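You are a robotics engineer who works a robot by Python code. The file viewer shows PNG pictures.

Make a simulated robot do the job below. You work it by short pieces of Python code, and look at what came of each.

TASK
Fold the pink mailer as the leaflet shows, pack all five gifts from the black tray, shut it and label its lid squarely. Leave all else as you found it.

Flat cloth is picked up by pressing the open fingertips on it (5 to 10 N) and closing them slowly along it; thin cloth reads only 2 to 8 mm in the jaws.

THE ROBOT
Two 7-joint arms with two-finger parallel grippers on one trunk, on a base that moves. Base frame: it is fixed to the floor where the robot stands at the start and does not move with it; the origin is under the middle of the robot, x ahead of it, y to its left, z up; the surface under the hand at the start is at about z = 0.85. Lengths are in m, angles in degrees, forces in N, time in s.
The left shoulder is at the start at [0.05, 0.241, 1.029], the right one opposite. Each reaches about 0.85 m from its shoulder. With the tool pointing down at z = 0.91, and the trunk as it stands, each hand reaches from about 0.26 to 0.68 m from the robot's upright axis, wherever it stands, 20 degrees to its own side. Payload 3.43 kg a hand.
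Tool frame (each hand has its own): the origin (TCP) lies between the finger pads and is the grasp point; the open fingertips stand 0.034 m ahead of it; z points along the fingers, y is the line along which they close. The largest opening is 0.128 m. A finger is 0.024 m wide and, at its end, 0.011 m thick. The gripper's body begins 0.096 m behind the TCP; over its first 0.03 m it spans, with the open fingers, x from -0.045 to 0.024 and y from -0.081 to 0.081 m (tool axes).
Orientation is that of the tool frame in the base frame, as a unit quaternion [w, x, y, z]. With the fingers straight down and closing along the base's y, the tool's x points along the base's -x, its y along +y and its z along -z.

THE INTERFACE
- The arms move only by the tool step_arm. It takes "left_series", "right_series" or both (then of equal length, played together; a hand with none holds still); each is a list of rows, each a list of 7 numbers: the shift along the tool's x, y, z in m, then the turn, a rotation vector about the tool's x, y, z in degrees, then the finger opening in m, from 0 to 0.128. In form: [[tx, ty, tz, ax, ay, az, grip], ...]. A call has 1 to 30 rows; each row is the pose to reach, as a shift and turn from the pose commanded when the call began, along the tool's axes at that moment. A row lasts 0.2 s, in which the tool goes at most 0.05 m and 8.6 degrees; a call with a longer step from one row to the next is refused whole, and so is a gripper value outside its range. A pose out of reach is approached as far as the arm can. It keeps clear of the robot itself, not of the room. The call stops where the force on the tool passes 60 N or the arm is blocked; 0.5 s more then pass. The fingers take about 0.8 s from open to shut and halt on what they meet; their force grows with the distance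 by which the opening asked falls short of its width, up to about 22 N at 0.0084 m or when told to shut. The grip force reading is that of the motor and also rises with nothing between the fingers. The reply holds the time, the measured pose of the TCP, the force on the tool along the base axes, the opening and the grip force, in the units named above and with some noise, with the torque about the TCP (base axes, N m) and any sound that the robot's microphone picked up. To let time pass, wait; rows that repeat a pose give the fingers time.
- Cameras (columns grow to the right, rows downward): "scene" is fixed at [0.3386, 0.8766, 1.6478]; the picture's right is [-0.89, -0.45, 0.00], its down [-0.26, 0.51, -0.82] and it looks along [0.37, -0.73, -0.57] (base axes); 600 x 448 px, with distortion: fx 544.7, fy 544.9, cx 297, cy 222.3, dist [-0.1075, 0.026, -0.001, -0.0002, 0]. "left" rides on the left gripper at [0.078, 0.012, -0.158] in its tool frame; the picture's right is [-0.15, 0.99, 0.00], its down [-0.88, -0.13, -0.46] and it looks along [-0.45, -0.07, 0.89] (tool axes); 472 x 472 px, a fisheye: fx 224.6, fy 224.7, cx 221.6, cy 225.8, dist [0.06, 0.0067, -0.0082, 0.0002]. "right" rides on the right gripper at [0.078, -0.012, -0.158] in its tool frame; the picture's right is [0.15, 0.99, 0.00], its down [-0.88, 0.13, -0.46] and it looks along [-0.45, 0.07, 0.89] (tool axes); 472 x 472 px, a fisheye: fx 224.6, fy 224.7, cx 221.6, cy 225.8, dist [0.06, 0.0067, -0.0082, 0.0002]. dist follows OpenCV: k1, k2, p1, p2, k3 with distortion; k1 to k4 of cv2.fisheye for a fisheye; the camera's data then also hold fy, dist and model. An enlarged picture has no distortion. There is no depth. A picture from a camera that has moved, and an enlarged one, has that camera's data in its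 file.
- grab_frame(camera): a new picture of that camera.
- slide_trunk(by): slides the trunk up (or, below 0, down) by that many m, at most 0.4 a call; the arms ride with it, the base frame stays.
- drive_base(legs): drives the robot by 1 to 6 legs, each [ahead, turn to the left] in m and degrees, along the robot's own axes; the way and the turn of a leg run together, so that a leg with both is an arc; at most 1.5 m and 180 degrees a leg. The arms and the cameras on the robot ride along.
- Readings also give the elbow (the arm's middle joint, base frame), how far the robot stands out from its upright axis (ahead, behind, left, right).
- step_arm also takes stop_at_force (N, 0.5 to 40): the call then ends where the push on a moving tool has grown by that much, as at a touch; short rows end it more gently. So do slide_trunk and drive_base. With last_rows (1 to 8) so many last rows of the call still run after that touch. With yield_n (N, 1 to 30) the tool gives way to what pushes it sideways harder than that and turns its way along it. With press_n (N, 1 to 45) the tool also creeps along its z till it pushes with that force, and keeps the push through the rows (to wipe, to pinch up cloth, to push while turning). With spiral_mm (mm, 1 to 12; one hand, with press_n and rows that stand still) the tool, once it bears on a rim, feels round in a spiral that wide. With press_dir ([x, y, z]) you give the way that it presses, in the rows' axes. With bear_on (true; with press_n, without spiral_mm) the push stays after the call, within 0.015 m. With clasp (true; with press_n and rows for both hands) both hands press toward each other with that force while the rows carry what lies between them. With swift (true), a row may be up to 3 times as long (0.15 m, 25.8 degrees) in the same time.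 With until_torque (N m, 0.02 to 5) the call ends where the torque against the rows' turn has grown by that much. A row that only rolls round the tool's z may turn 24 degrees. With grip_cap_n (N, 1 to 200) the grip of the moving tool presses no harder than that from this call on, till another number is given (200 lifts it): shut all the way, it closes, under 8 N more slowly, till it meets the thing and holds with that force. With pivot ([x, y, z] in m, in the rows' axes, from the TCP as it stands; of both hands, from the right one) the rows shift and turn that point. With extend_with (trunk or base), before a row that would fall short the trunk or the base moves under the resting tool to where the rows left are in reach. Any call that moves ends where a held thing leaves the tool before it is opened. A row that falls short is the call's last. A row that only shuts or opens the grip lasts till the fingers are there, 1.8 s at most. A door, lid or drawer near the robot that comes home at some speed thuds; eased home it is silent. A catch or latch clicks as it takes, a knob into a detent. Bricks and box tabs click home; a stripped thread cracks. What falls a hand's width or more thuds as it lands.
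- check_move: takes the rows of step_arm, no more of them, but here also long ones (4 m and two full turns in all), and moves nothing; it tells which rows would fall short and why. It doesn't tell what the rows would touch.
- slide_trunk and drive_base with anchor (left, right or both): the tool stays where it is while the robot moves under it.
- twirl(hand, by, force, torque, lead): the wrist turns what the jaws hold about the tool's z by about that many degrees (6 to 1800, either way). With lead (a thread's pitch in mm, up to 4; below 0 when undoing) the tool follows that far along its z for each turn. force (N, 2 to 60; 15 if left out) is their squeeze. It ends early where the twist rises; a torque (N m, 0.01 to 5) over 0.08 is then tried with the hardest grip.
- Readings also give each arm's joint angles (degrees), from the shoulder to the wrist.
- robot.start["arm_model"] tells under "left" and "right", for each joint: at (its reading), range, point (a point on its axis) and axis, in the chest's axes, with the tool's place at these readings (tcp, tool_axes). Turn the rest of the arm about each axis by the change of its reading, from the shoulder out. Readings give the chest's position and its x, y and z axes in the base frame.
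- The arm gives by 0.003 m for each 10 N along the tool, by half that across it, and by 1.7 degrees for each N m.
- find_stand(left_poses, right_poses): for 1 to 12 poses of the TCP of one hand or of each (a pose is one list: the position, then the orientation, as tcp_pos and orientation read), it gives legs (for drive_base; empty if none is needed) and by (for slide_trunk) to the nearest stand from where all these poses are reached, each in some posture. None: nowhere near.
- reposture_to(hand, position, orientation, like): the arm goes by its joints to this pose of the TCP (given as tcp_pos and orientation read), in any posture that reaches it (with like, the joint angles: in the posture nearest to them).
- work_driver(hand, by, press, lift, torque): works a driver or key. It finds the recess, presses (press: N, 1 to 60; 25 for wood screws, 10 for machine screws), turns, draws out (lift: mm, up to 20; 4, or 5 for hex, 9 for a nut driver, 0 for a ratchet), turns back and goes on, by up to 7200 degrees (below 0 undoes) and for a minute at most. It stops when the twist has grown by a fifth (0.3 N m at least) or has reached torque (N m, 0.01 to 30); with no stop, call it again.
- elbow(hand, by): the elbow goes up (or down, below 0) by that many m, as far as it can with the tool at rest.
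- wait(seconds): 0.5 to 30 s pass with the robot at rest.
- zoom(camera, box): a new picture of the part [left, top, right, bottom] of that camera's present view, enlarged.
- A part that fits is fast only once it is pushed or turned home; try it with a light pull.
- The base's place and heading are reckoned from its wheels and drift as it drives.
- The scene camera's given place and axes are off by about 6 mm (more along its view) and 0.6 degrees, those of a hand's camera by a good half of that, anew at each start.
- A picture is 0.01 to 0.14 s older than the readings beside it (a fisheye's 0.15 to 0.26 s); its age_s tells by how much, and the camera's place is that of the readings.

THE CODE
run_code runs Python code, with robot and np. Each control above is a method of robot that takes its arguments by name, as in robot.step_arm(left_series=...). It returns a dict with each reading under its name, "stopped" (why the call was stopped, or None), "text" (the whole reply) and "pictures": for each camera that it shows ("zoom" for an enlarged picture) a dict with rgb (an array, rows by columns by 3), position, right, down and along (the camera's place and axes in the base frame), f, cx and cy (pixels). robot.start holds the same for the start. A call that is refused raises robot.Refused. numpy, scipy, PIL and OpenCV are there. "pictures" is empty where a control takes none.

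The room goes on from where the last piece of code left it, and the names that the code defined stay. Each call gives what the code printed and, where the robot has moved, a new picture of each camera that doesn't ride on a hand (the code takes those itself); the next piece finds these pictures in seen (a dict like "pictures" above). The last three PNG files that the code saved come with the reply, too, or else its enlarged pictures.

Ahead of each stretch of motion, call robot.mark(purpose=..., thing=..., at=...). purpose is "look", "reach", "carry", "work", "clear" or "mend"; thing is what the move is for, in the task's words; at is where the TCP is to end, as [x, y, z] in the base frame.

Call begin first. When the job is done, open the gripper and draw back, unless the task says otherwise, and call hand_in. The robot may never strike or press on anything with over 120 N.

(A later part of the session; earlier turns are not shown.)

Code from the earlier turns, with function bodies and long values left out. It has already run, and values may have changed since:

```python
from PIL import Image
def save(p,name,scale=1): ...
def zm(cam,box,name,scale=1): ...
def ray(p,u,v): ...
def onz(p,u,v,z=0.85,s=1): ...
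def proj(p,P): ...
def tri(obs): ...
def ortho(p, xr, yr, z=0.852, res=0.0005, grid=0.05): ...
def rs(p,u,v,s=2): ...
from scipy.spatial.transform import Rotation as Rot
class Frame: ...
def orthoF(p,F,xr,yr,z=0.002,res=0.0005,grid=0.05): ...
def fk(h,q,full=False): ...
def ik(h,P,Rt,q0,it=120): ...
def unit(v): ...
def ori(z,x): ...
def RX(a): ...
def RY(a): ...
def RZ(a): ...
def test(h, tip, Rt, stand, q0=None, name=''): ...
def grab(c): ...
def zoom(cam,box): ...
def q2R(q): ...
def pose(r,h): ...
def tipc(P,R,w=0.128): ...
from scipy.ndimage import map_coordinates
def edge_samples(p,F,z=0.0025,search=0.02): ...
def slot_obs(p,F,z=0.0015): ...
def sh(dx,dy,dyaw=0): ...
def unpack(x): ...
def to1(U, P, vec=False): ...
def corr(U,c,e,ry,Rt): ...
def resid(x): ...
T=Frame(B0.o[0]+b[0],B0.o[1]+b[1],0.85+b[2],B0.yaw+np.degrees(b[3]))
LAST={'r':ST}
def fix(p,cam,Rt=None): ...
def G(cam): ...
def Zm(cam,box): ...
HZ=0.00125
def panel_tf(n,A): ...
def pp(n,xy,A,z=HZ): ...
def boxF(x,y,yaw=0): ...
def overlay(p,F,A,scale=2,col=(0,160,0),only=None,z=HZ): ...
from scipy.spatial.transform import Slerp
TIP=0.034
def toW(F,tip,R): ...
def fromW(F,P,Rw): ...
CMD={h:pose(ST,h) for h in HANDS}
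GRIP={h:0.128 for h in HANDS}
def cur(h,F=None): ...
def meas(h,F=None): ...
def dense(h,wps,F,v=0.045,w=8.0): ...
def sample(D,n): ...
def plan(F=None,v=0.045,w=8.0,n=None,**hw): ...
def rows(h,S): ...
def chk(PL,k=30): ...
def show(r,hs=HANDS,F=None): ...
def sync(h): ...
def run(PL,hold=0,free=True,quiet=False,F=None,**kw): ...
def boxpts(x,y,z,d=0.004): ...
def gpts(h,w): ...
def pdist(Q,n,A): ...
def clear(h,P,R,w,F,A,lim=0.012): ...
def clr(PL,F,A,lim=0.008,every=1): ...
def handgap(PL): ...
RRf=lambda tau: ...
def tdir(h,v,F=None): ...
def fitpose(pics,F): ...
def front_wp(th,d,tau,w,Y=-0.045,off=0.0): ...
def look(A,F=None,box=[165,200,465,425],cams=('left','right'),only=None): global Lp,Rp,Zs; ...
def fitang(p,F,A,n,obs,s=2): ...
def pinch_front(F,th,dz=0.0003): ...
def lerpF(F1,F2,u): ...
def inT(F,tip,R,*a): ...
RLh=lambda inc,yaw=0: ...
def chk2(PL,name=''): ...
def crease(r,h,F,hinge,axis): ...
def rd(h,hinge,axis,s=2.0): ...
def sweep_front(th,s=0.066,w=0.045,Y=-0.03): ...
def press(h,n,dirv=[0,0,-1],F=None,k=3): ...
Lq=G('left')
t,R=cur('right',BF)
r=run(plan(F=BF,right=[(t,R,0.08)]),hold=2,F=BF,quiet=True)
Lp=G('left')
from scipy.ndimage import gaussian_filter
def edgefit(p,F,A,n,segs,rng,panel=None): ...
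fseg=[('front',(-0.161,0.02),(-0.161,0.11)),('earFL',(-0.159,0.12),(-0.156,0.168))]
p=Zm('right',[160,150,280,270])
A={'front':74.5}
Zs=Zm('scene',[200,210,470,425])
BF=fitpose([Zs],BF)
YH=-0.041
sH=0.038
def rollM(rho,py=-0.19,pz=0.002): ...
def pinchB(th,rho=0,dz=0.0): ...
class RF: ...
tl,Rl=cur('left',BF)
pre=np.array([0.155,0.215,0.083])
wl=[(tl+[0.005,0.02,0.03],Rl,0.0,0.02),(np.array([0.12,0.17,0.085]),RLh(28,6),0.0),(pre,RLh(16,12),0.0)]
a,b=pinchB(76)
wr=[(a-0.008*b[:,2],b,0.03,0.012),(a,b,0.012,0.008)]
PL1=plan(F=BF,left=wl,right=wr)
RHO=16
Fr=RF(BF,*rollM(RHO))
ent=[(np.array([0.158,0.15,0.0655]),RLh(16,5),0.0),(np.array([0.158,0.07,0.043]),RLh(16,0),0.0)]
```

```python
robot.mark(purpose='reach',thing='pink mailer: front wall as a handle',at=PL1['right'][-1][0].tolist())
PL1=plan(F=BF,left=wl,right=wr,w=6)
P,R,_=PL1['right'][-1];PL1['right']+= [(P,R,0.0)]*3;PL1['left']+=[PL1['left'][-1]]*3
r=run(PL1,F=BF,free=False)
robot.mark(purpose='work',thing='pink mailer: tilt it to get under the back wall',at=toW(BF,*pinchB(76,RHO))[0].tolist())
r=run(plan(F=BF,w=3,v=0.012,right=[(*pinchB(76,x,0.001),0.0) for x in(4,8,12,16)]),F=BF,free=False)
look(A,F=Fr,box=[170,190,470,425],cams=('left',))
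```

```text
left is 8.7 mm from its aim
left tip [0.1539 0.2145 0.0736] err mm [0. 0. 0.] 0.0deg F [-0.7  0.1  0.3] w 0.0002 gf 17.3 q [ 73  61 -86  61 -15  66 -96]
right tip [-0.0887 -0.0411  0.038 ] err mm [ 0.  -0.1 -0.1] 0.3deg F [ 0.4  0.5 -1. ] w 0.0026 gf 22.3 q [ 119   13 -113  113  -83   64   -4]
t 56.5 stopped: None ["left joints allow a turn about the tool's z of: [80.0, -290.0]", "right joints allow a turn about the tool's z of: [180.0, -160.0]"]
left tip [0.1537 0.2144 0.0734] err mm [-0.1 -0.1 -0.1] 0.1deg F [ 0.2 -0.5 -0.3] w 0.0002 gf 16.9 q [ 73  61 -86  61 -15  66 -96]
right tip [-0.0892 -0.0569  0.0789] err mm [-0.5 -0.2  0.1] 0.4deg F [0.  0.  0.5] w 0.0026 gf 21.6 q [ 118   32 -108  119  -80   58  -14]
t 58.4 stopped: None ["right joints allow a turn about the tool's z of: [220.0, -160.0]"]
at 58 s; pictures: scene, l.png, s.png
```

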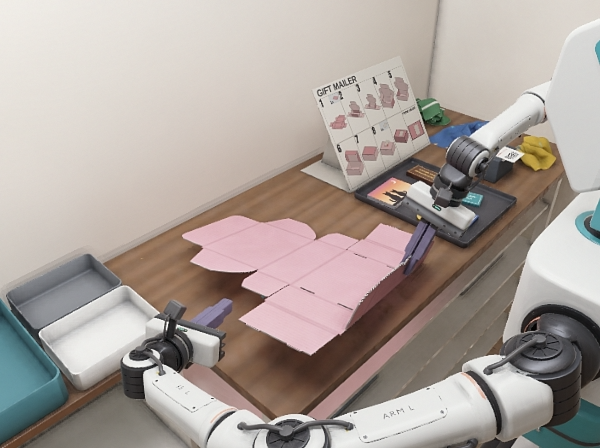

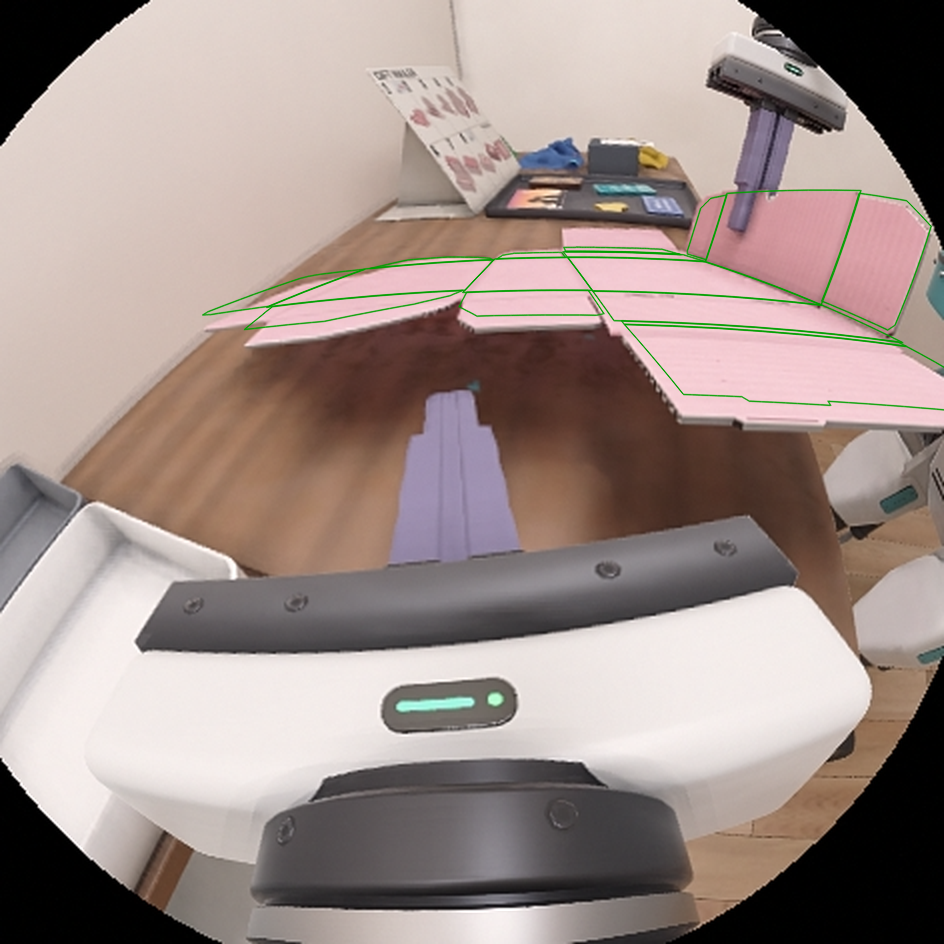

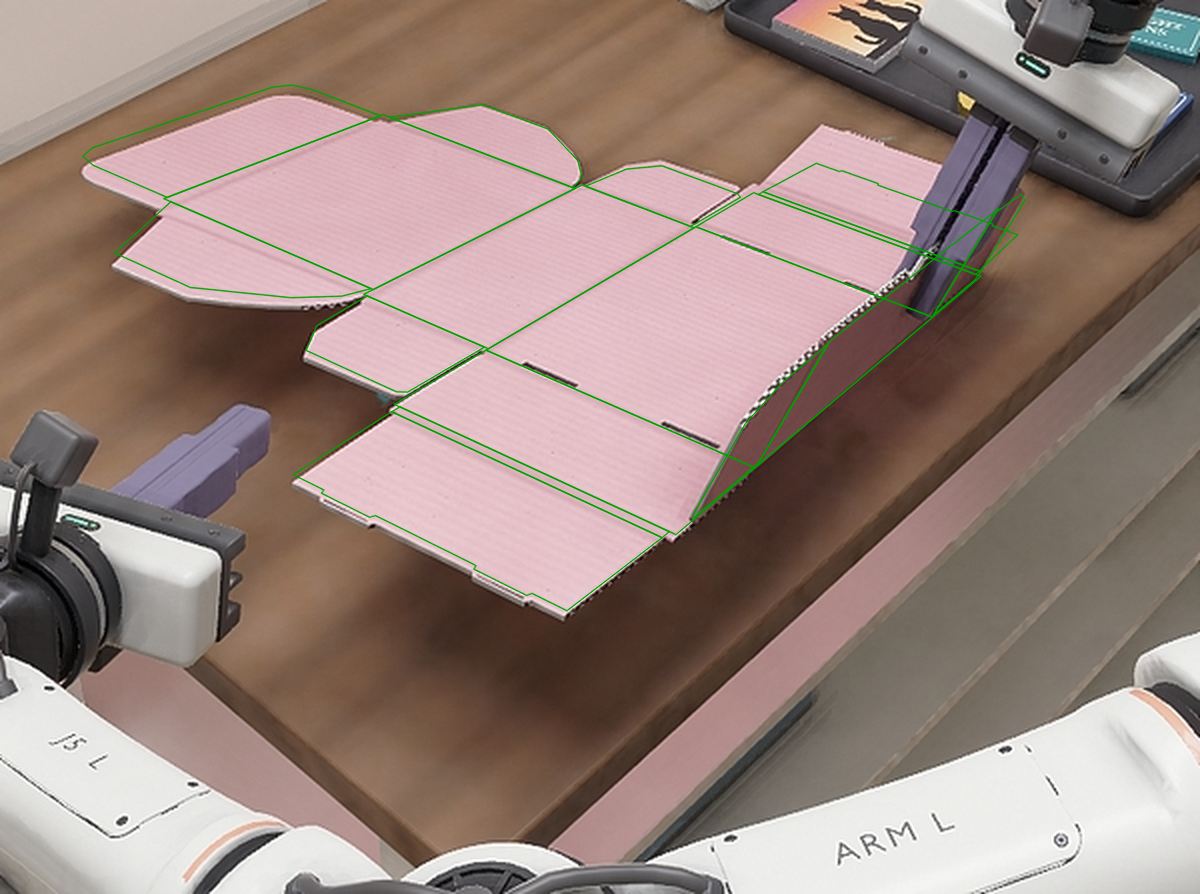

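```python
def run(PL,hold=0,free=True,quiet=False,F=None,**kw):
    PL={h:list(S)+[S[-1]]*hold for h,S in PL.items()};N=len(next(iter(PL.values())))
    k=int(np.ceil(N/30));step=int(np.ceil(N/k))
    for i in range(0,N,step):
        r=robot.step_arm(**{h+'_series':rows(h,S[i:i+step]) for h,S in PL.items()},**kw);LAST['r']=r
        for h,S in PL.items():
            P,R,g=S[i:i+step][-1];GRIP[h]=float(g);Pm,Rm=pose(r,h);Fo=np.array(r[h+'_force']);fn=np.linalg.norm(Fo)
            far=np.linalg.norm(Pm-P)>0.006+0.0005*fn
            if r['stopped'] or 'press_n' in kw or 'yield_n' in kw or far:
                if far and not r['stopped']: print('  ',h,'off its aim by mm',np.round(1000*(F or T).R.T@(Pm-P),1))
                CMD[h]=(Pm,Rm if np.degrees(Rot.from_matrix(R.T@Rm).magnitude())>1.5+0.05*fn else R)
            else: CMD[h]=(P+(0.6*(Pm-P) if free and fn<2.2 else 0),R)
        if r['stopped']: break
    if not quiet: show(r,F=F)
    return r
ent=[(np.array([0.16,0.15,0.059]),RLh(16,5),0.0,0.03),(np.array([0.16,0.07,0.037]),RLh(16,0),0.0,0.025)]
PL=plan(F=BF,left=ent)
robot.mark(purpose='reach',thing='pink mailer: back wall',at=PL['left'][-1][0].tolist())
r=run(PL,F=BF,hold=1)
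look(A,F=Fr,box=[170,190,470,425],cams=('left',))
```

```text
left tip [0.1614 0.0706 0.0361] err mm [ 0.6  0.2 -0.3] 0.2deg F [ 0.4  0.6 -0.2] w 0.0002 gf 17.4 q [  72   38  -88   44  -15   70 -102]
right tip [-0.0889 -0.0569  0.0787] err mm [-0.2 -0.2 -0.1] 0.5deg F [ 0.4  0.1 -0.3] w 0.0026 gf 22.0 q [ 119   32 -109  119  -80   57  -14]
t 60.0 stopped: None ["left joints allow a turn about the tool's z of: [80.0, -290.0]"]
at 60 s; pictures: scene, l.png, s.png
```

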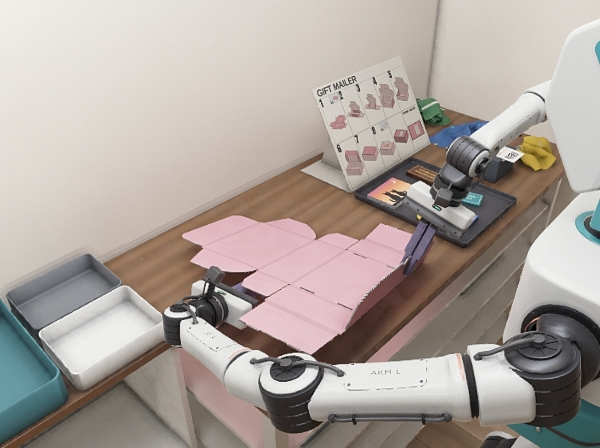

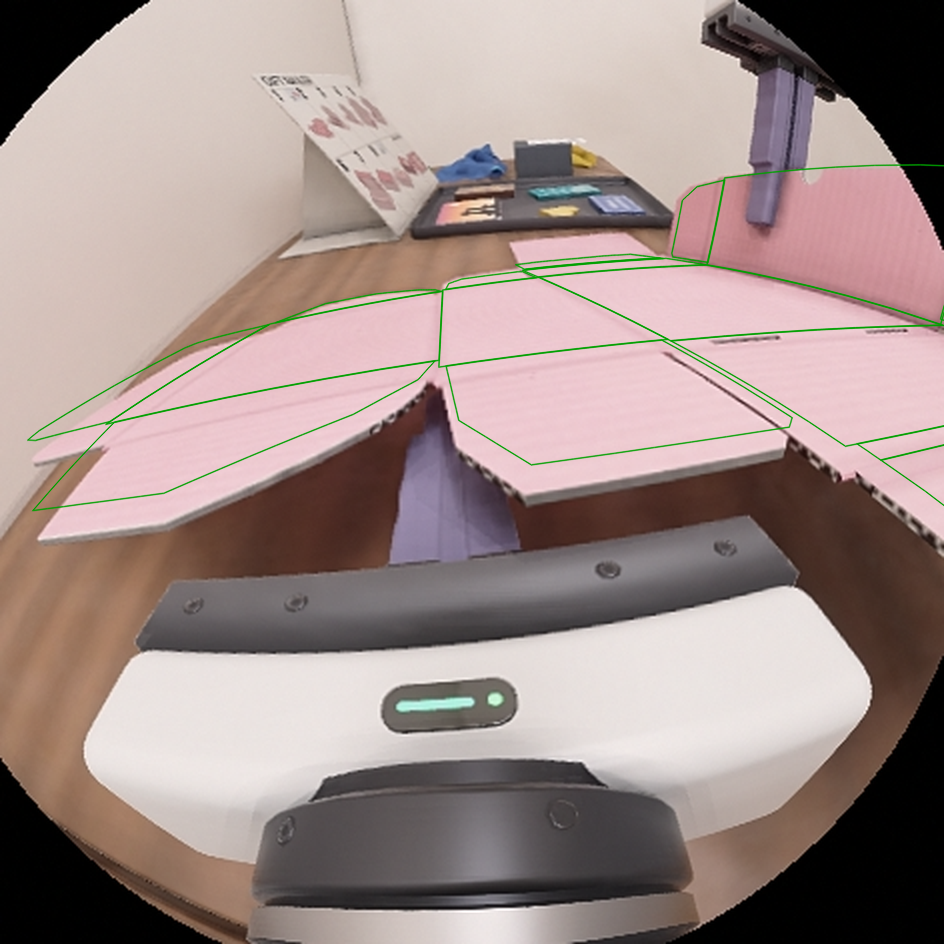

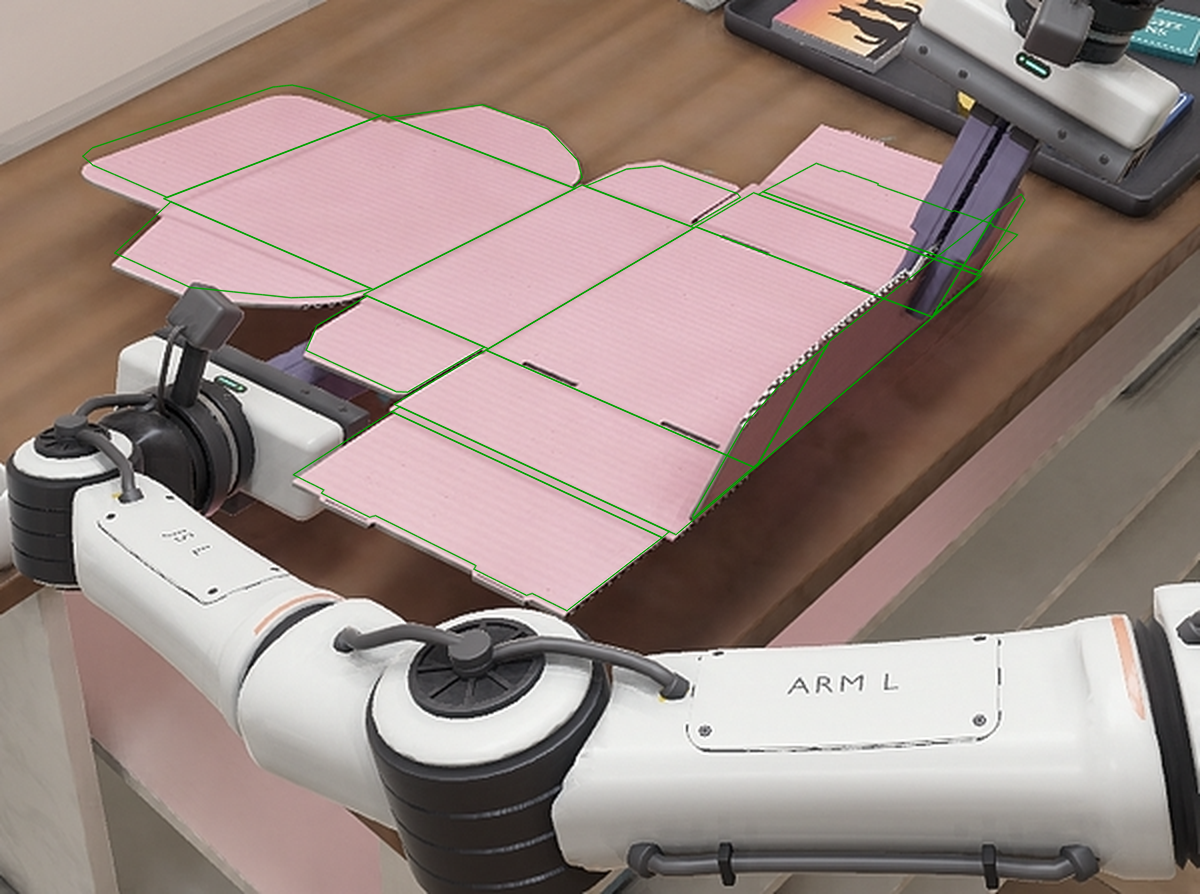

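```python
RRh=lambda inc,yaw=0: RZ(yaw)@ori([0,np.cos(np.radians(inc)),-np.sin(np.radians(inc))],[0,0,1])
def pitchF(phi): Rm=RY(-phi);p=np.array([-0.0795,0,0]);return RF(BF,Rm,p-Rm@p)
wr=[(*pinchB(76-14*u,16*(1-u),0.001),0.0) for u in(0.25,0.5,0.75,1)]
wl=[(np.array([0.16-0.003*u,0.07+0.003*u,0.037+0.026*min(1,u*1.3)]),RLh(16-14*u),0.0) for u in(0.25,0.5,0.75,1)]
PLa=plan(F=BF,left=wl,right=wr,w=3);chk2(PLa)
a,b=pinchB(62,0,0.001)
hr=np.array([-0.035,-0.085,0.0134])
wr2=[(a,b,0.03),(a-0.056*b[:,2],b,0.035,0.03),(np.array([-0.085,-0.06,0.115]),Slerp([0,1],Rot.from_matrix([b,RRh(25)]))(0.35).as_matrix(),0.01),(np.array([-0.042,-0.08,0.08]),RRh(32),0.0),(hr+[0,0,0.024],RRh(25),0.0,0.025)]
sv=dict(CMD);CMD['right']=toW(BF,a,b);PLb=plan(F=BF,right=wr2);CMD.update(sv)
clr(PLb,pitchF(18),{'front':78},0.012);chk2(plan(F=BF,right=wr+wr2+[(hr,RRh(25),0.0)]))
def back_wp(th,s,inc,yaw=0,Y=0.075):
    R=RLh(inc,yaw);t=np.radians(th);n=np.array([-np.sin(t),0,np.cos(t)]);Q=pp('back',[0.0795+s,Y],{'back':th},z=0)[0]
    f=gpts('left',0);f=np.vstack([f['f+'],f['f-']]);f=f[f[:,2]>-0.012]-[0,0,TIP];fw=f@R.T;k=fw[(fw@n).argmax()]
    return (Q-np.array([k[0],0,k[2]]),R,0.0)
seq=[(55,0.098,2),(65,0.088,2),(78,0.078,2),(90,0.072,3),(105,0.07,6),(120,0.07,12),(132,0.07,18),(143,0.07,24)]
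wl2=[back_wp(*x) for x in seq]
chk2(plan(F=BF,left=wl+wl2))
for x,w_ in zip(seq,wl2): A2={'front':74,'back':x[0],'lid':3 if x[0]>100 else 0};print(x,w_[0],[c for c in clear('left',*toW(BF,*w_[:2]),0,BF,A2,0.012) if c[0]!='f'],[c for c in clear('right',*toW(BF,hr,RRh(25)),0,BF,A2,0.012) if 'base' not in c and 'table' not in c])
```

```text
8 ['every row is in reach']
right 0 ['f--front 10']
right 1 ['f--front 11']
right 12 ['f+-base 6', 'f--base 9']
 16 ['every row is in reach']
 7 ['every row is in reach']
(55, 0.098, 2) [0.1527 0.075  0.0673] ['body-earBL 10'] ['body-earFR 10']
(65, 0.088, 2) [0.1338 0.075  0.067 ] ['body-earBL 10'] ['body-earFR 10']
(78, 0.078, 2) [0.1129 0.075  0.0638] ['body-earBL 10'] ['body-earFR 10']
(90, 0.072, 3) [0.0968 0.075  0.083 ] ['body-earBL 11'] ['body-earFR 10']
(105, 0.07, 6) [0.0786 0.075  0.0779] [] ['body-earFR 10']
(120, 0.07, 12) [0.0616 0.075  0.0678] [] ['body-earFR 10']
(132, 0.07, 18) [0.0446 0.075  0.0655] ['body-flapL 7'] ['body-earFR 10']
(143, 0.07, 24) [0.0353 0.075  0.0553] [] ['body-earFR 10', 'body-flapR 6', 'f+-flapR 6', 'f--flapR 8']
at 60 s; pictures: scene
```

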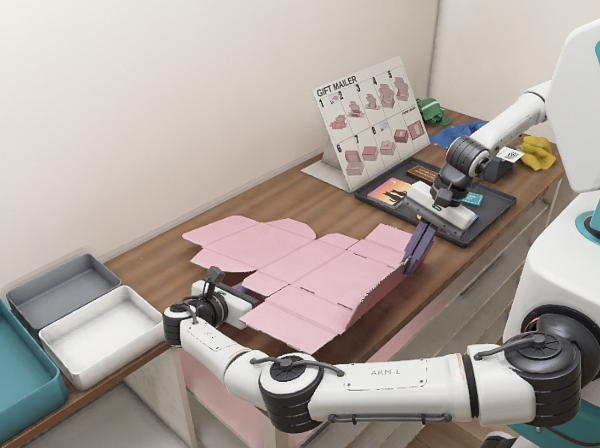

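```python
robot.mark(purpose='work',thing='pink mailer: back wall',at=PLa['right'][-1][0].tolist())
r=run(PLa,F=BF,free=False)
PLb=plan(F=BF,right=wr2);P,R,_=PLb['right'][0];PLb['right']=[(*CMD['right'],0.03)]+PLb['right']
robot.mark(purpose='reach',thing='pink mailer: hold the base',at=PLb['right'][-1][0].tolist())
r=run(PLb,F=BF)
look({'front':75},F=pitchF(18),box=[170,170,470,425],cams=('left','right'))
```

```text
left tip [0.1559 0.0724 0.0627] err mm [-1.1 -0.6 -0.3] 0.2deg F [ 0.1  0.4 -0.3] w 0.0002 gf 16.9 q [  66   36  -80   38   -7   78 -108]
right tip [-0.0977 -0.0406  0.0357] err mm [-0.4  0.4 -0.1] 0.4deg F [-0.   0.2  0.7] w 0.0026 gf 21.9 q [ 122   11 -115  127 -105   64   19]
t 62.1 stopped: None ["left joints allow a turn about the tool's z of: [70.0, -290.0]", "right joints allow a turn about the tool's z of: [160.0, -190.0]"]
left tip [0.156  0.0724 0.0628] err mm [-1.  -0.6 -0.2] 0.0deg F [-0.4  1.2  0. ] w 0.0002 gf 17.3 q [  66   36  -80   38   -7   78 -108]
right tip [-0.0343 -0.085   0.0385] err mm [0.2 0.  0.4] 0.3deg F [ 0.4 -0.7  1. ] w 0.0 gf 15.0 q [ 75  46 -89  84 -32  60 -88]
t 65.6 stopped: None ["right joints allow a turn about the tool's z of: [290.0, -90.0]"]
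at 66 s; pictures: scene, l.png, r.png, s.png
```

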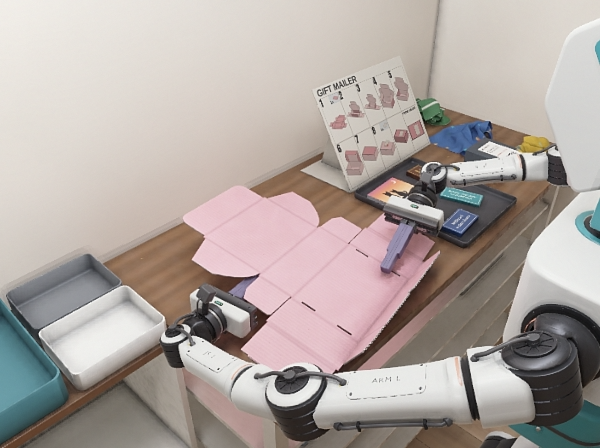

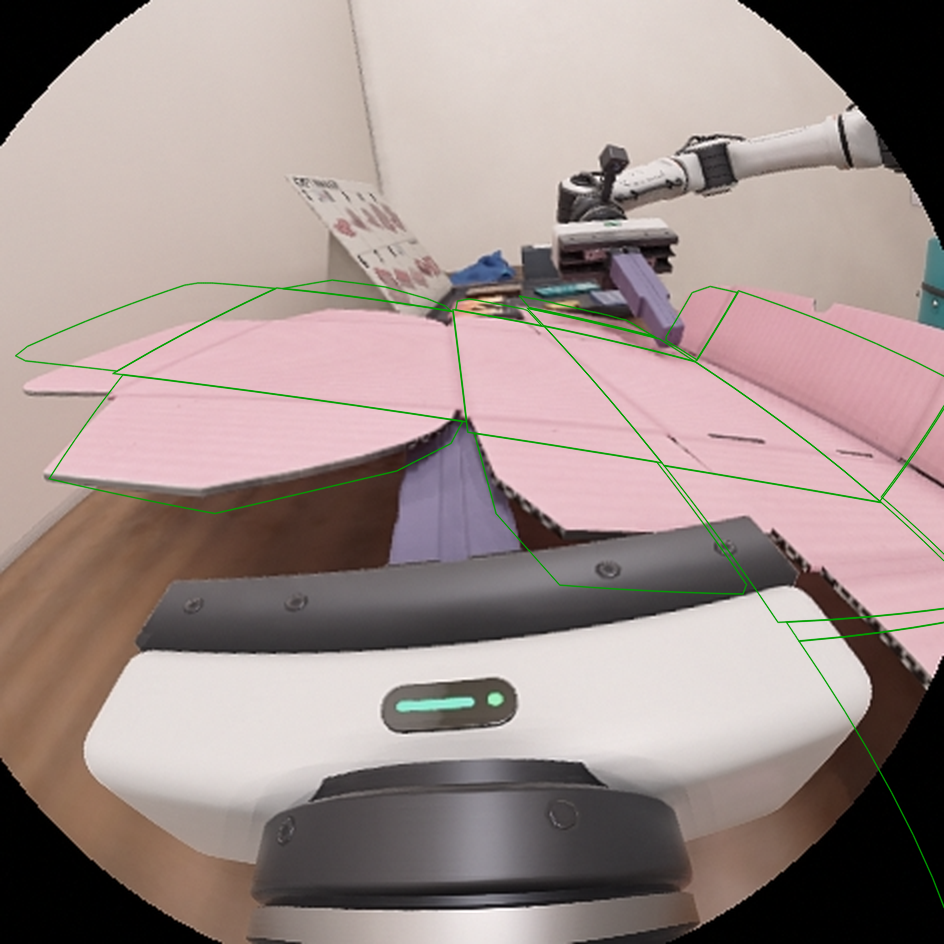

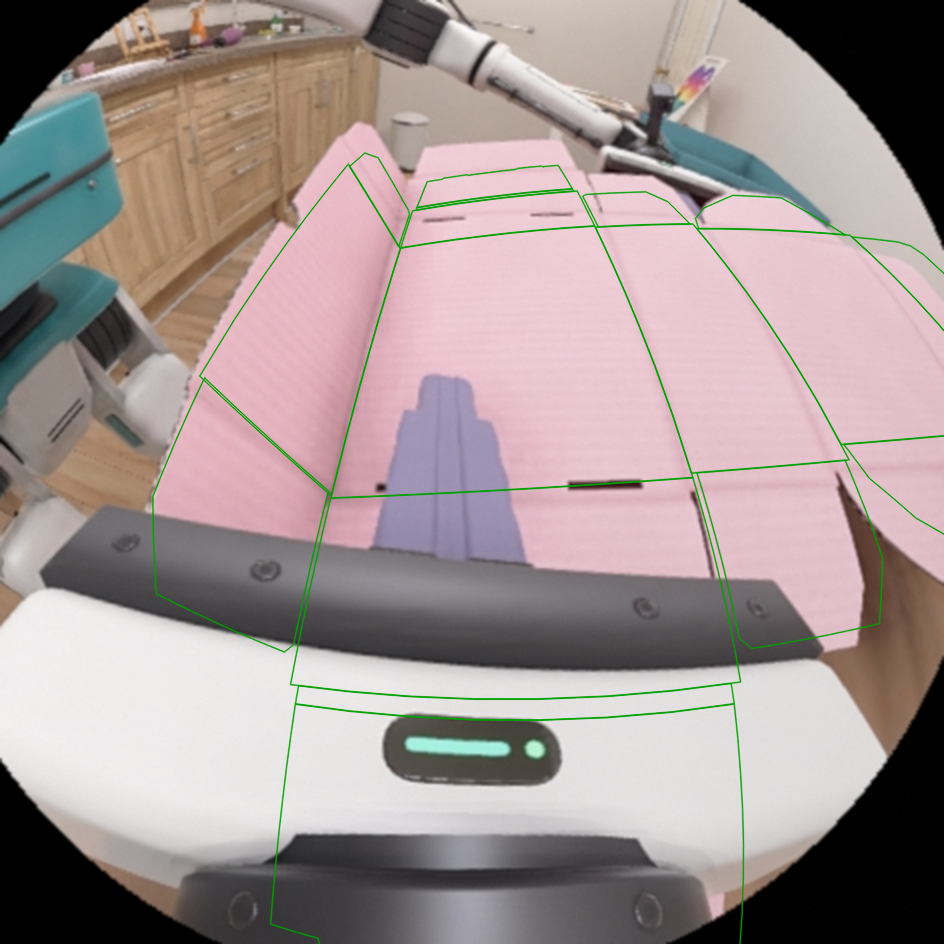

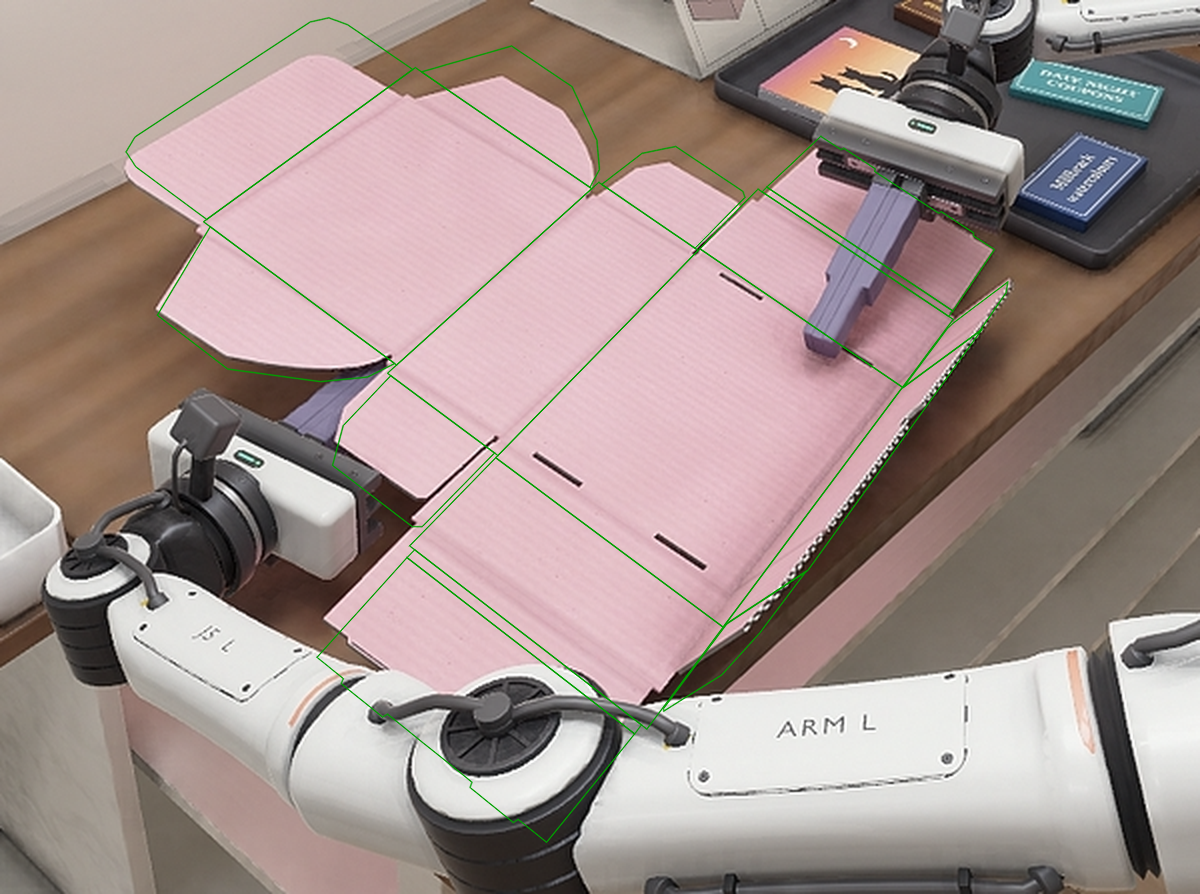

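```python
hr=np.array([-0.031,-0.081,0.0125])
robot.mark(purpose='work',thing='pink mailer: back wall',at=toW(BF,hr,RRh(25))[0].tolist())
r=run(plan(F=BF,right=[(hr+[0,0,0.016],RRh(25),0.0,0.005),(hr-[0,0,0.005],RRh(25),0.0,0.004)]),F=BF,free=False)
RCMD=CMD['right']
look({'front':75,'back':45},box=[170,150,470,405],cams=('left','right'))
```

```text
left tip [0.1553 0.0732 0.0617] err mm [-1.7  0.2 -1.3] 0.2deg F [ 0.8  0.5 -6.1] w 0.0002 gf 17.1 q [  66   35  -80   37   -7   78 -108]
right tip [-0.0302 -0.0812  0.0201] err mm [ 0.8 -0.2 12.6] 1.6deg F [-0.9 -3.8 21.8] w 0.0 gf 15.5 q [ 71  44 -88  81 -32  60 -92]
t 67.5 stopped: None ["right joints allow a turn about the tool's z of: [300.0, -90.0]"]
at 68 s; pictures: scene, l.png, r.png, s.png
```

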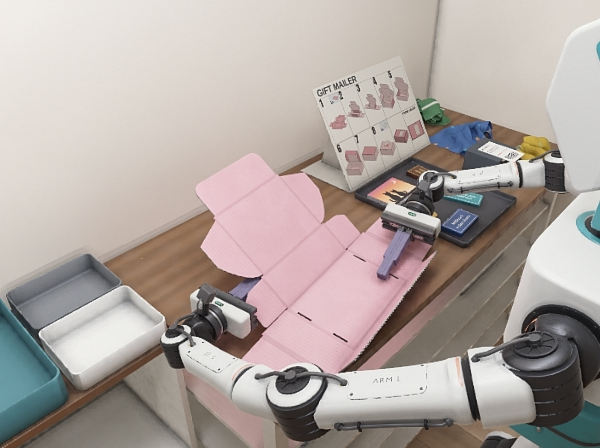

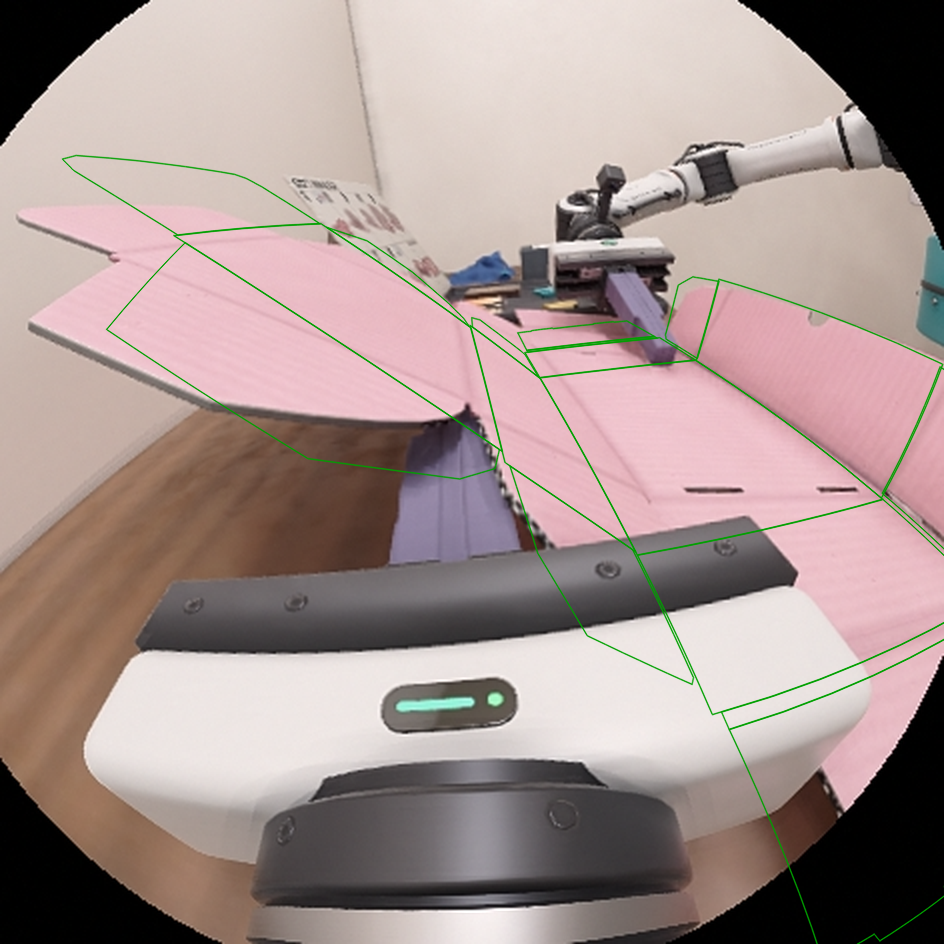

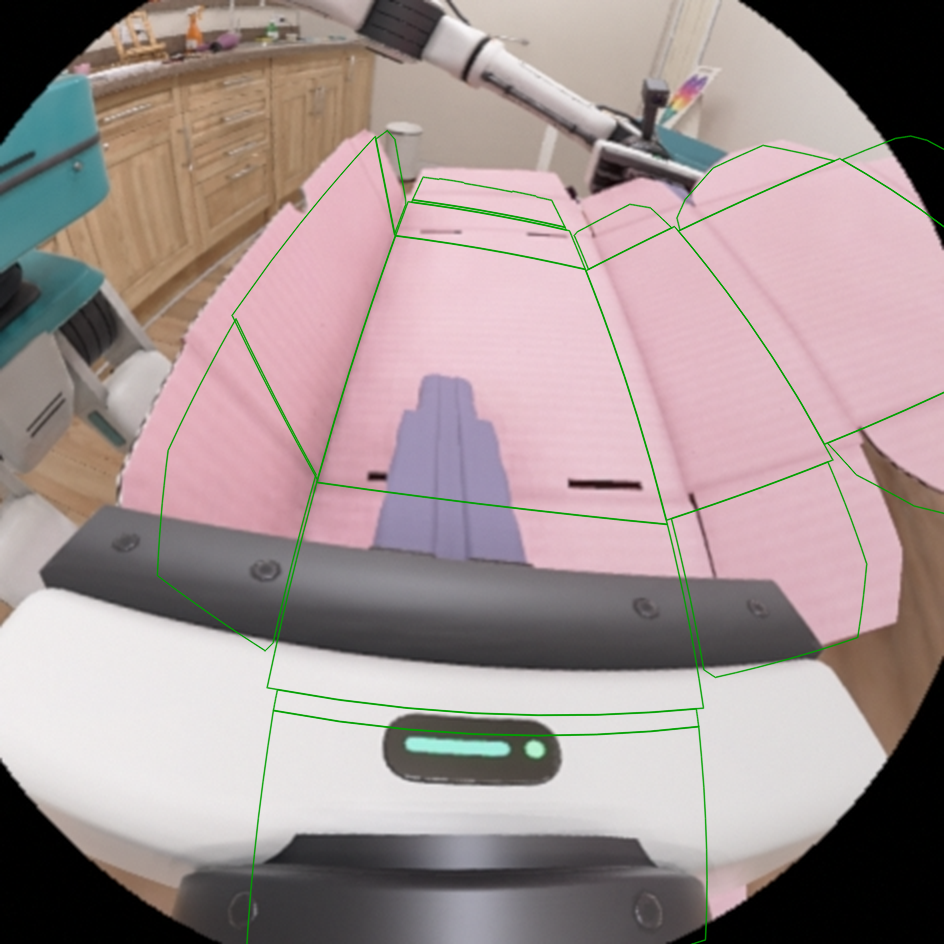

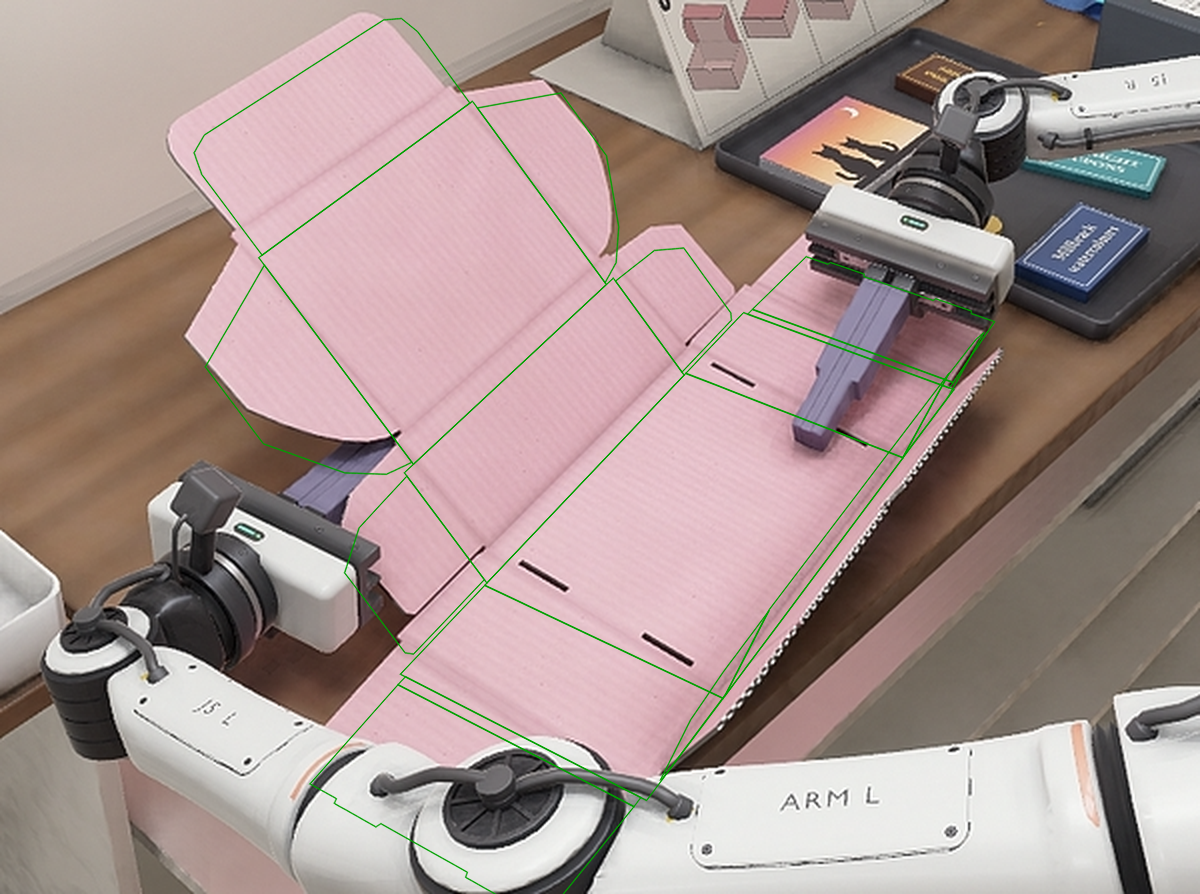

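```python
r=press('right',34,k=5);show(r,['left'],BF)
look({'front':75,'back':45},box=[170,150,470,405],cams=('left','right'))
```

```text
right tip [-0.0283 -0.08    0.0144] err mm [0.1 0.6 1.3] 2.6deg F [-0.3 -0.8 32.9] w 0.0 gf 15.0 q [ 70  43 -87  80 -31  60 -93]
t 69.0 stopped: None ["right joints allow a turn about the tool's z of: [300.0, -90.0]"]
left tip [0.1546 0.0709 0.061 ] err mm [-2.4 -2.1 -2. ] 0.3deg F [-2.5 -1.8 -9. ] w 0.0002 gf 16.5 q [  66   36  -80   38   -7   78 -108]
t 69.0 stopped: None ["right joints allow a turn about the tool's z of: [300.0, -90.0]"]
at 69 s; pictures: scene, l.png, r.png, s.png
```

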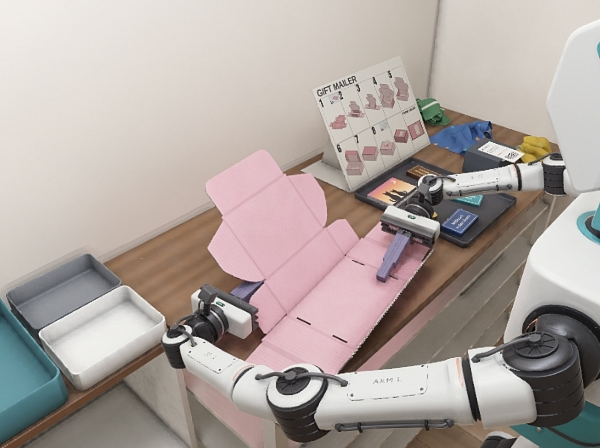

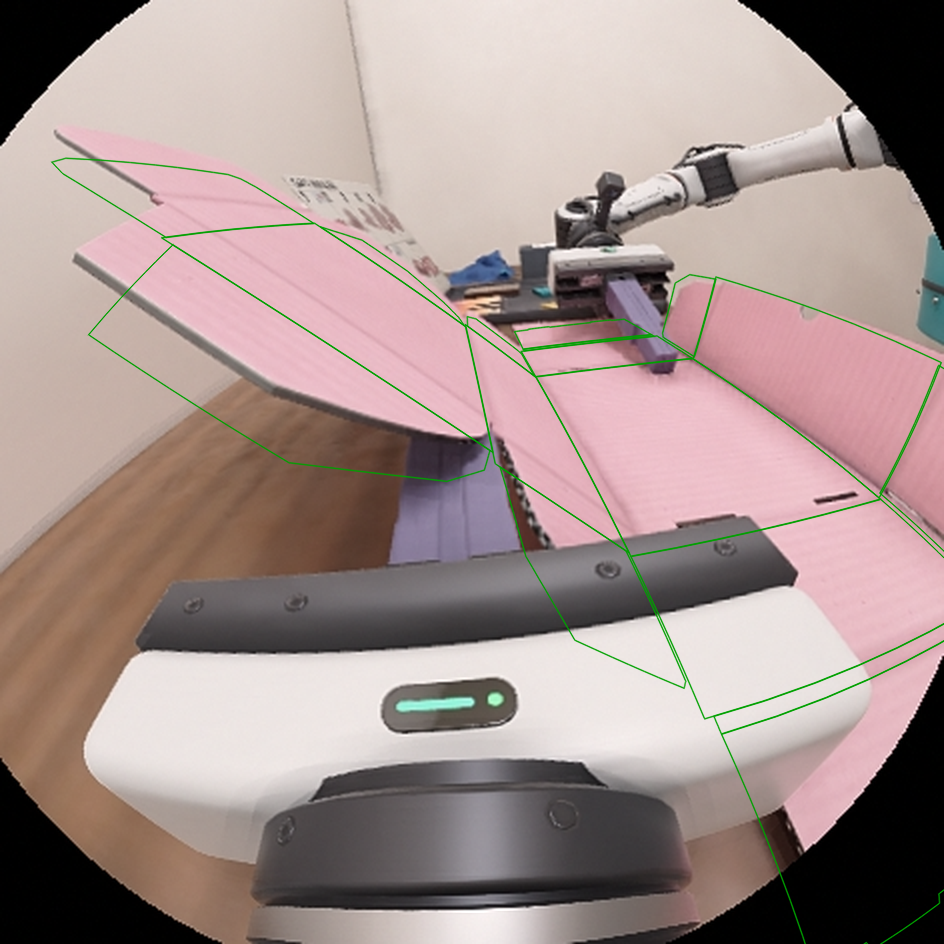

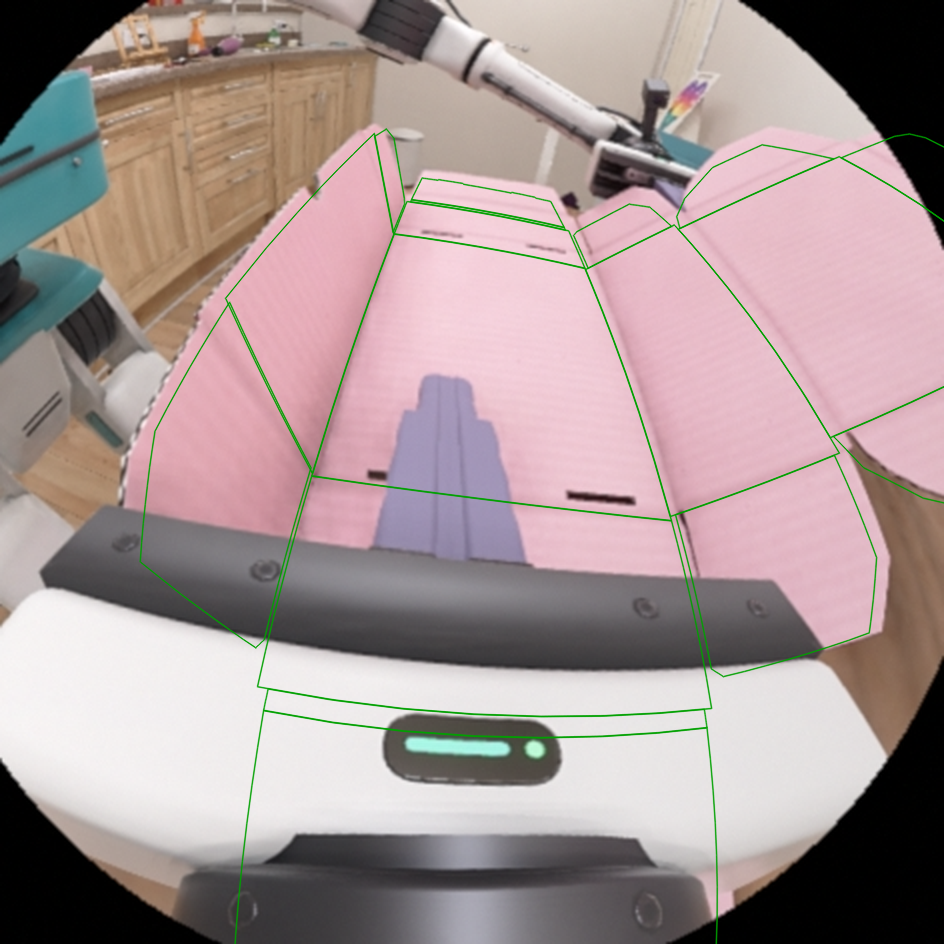

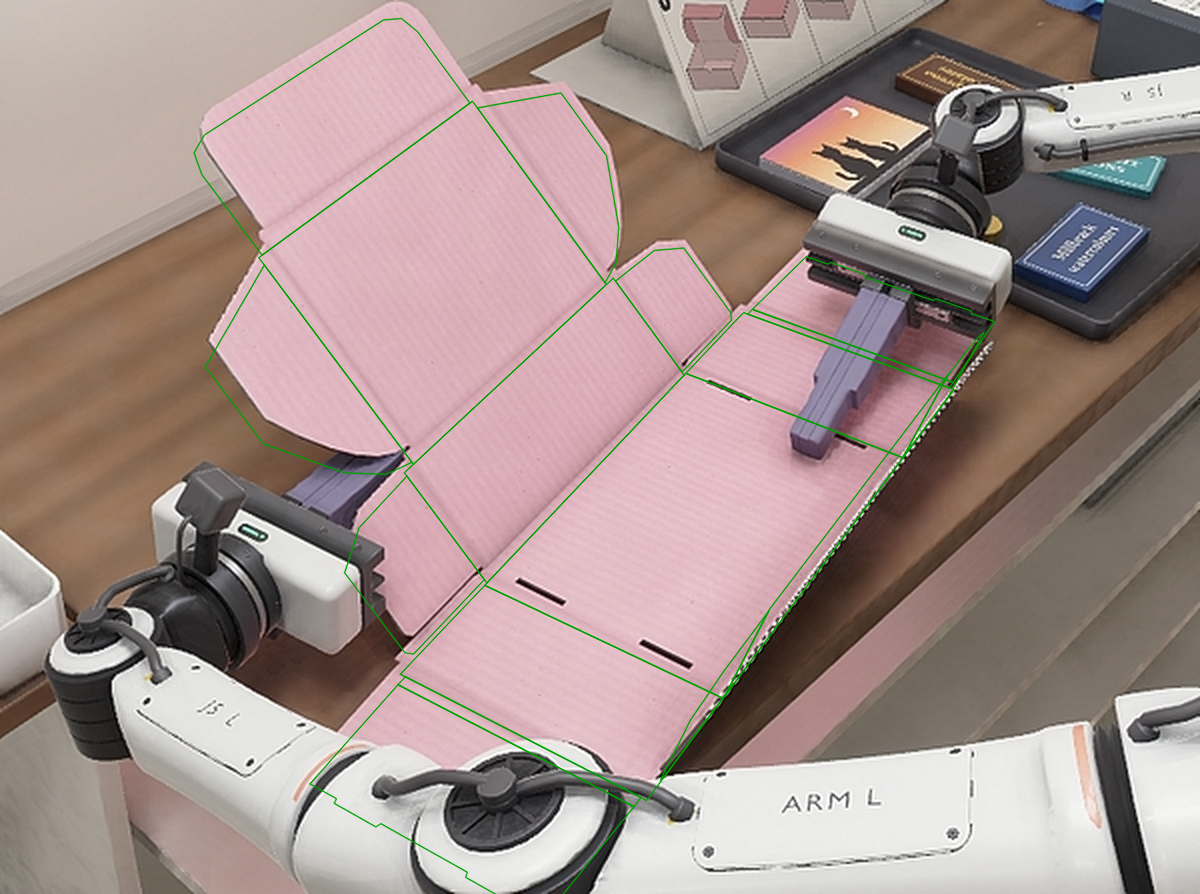

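```python
seq=[(54,0.091,2),(65,0.091,2),(78,0.09,2),(89,0.09,2),(100,0.067,4),(110,0.067,8)]
wl2=[(*back_wp(*x,Y=0.074),0.012) for x in seq];print([w_[0] for w_ in wl2])
PL=plan(F=BF,left=wl2)
robot.mark(purpose='work',thing='pink mailer: back wall',at=PL['left'][-1][0].tolist())
r=run(PL,F=BF,free=False)
look({'front':75,'back':110},box=[190,130,490,400],cams=('left','right'))
```

```text
[array([0.15  , 0.074 , 0.0606]), array([0.1351, 0.074 , 0.0697]), array([0.1154, 0.074 , 0.0755]), array([0.0983, 0.074 , 0.0777]), array([0.0851, 0.074 , 0.0773]), array([0.0738, 0.074 , 0.0722])]
left tip [0.0729 0.0728 0.0751] err mm [-0.9 -1.2  2.9] 0.7deg F [2.7 0.8 0.5] w 0.0002 gf 17.5 q [  65   56  -82   78  -10   57 -104]
right tip [-0.0291 -0.079   0.0111] err mm [-0.7  1.5 -1.9] 2.7deg F [-0.7  0.  32.5] w 0.0 gf 14.8 q [ 69  43 -87  79 -31  60 -94]
t 71.1 stopped: None ["left joints allow a turn about the tool's z of: [80.0, -300.0]"]
at 71 s; pictures: scene, l.png, r.png, s.png
```

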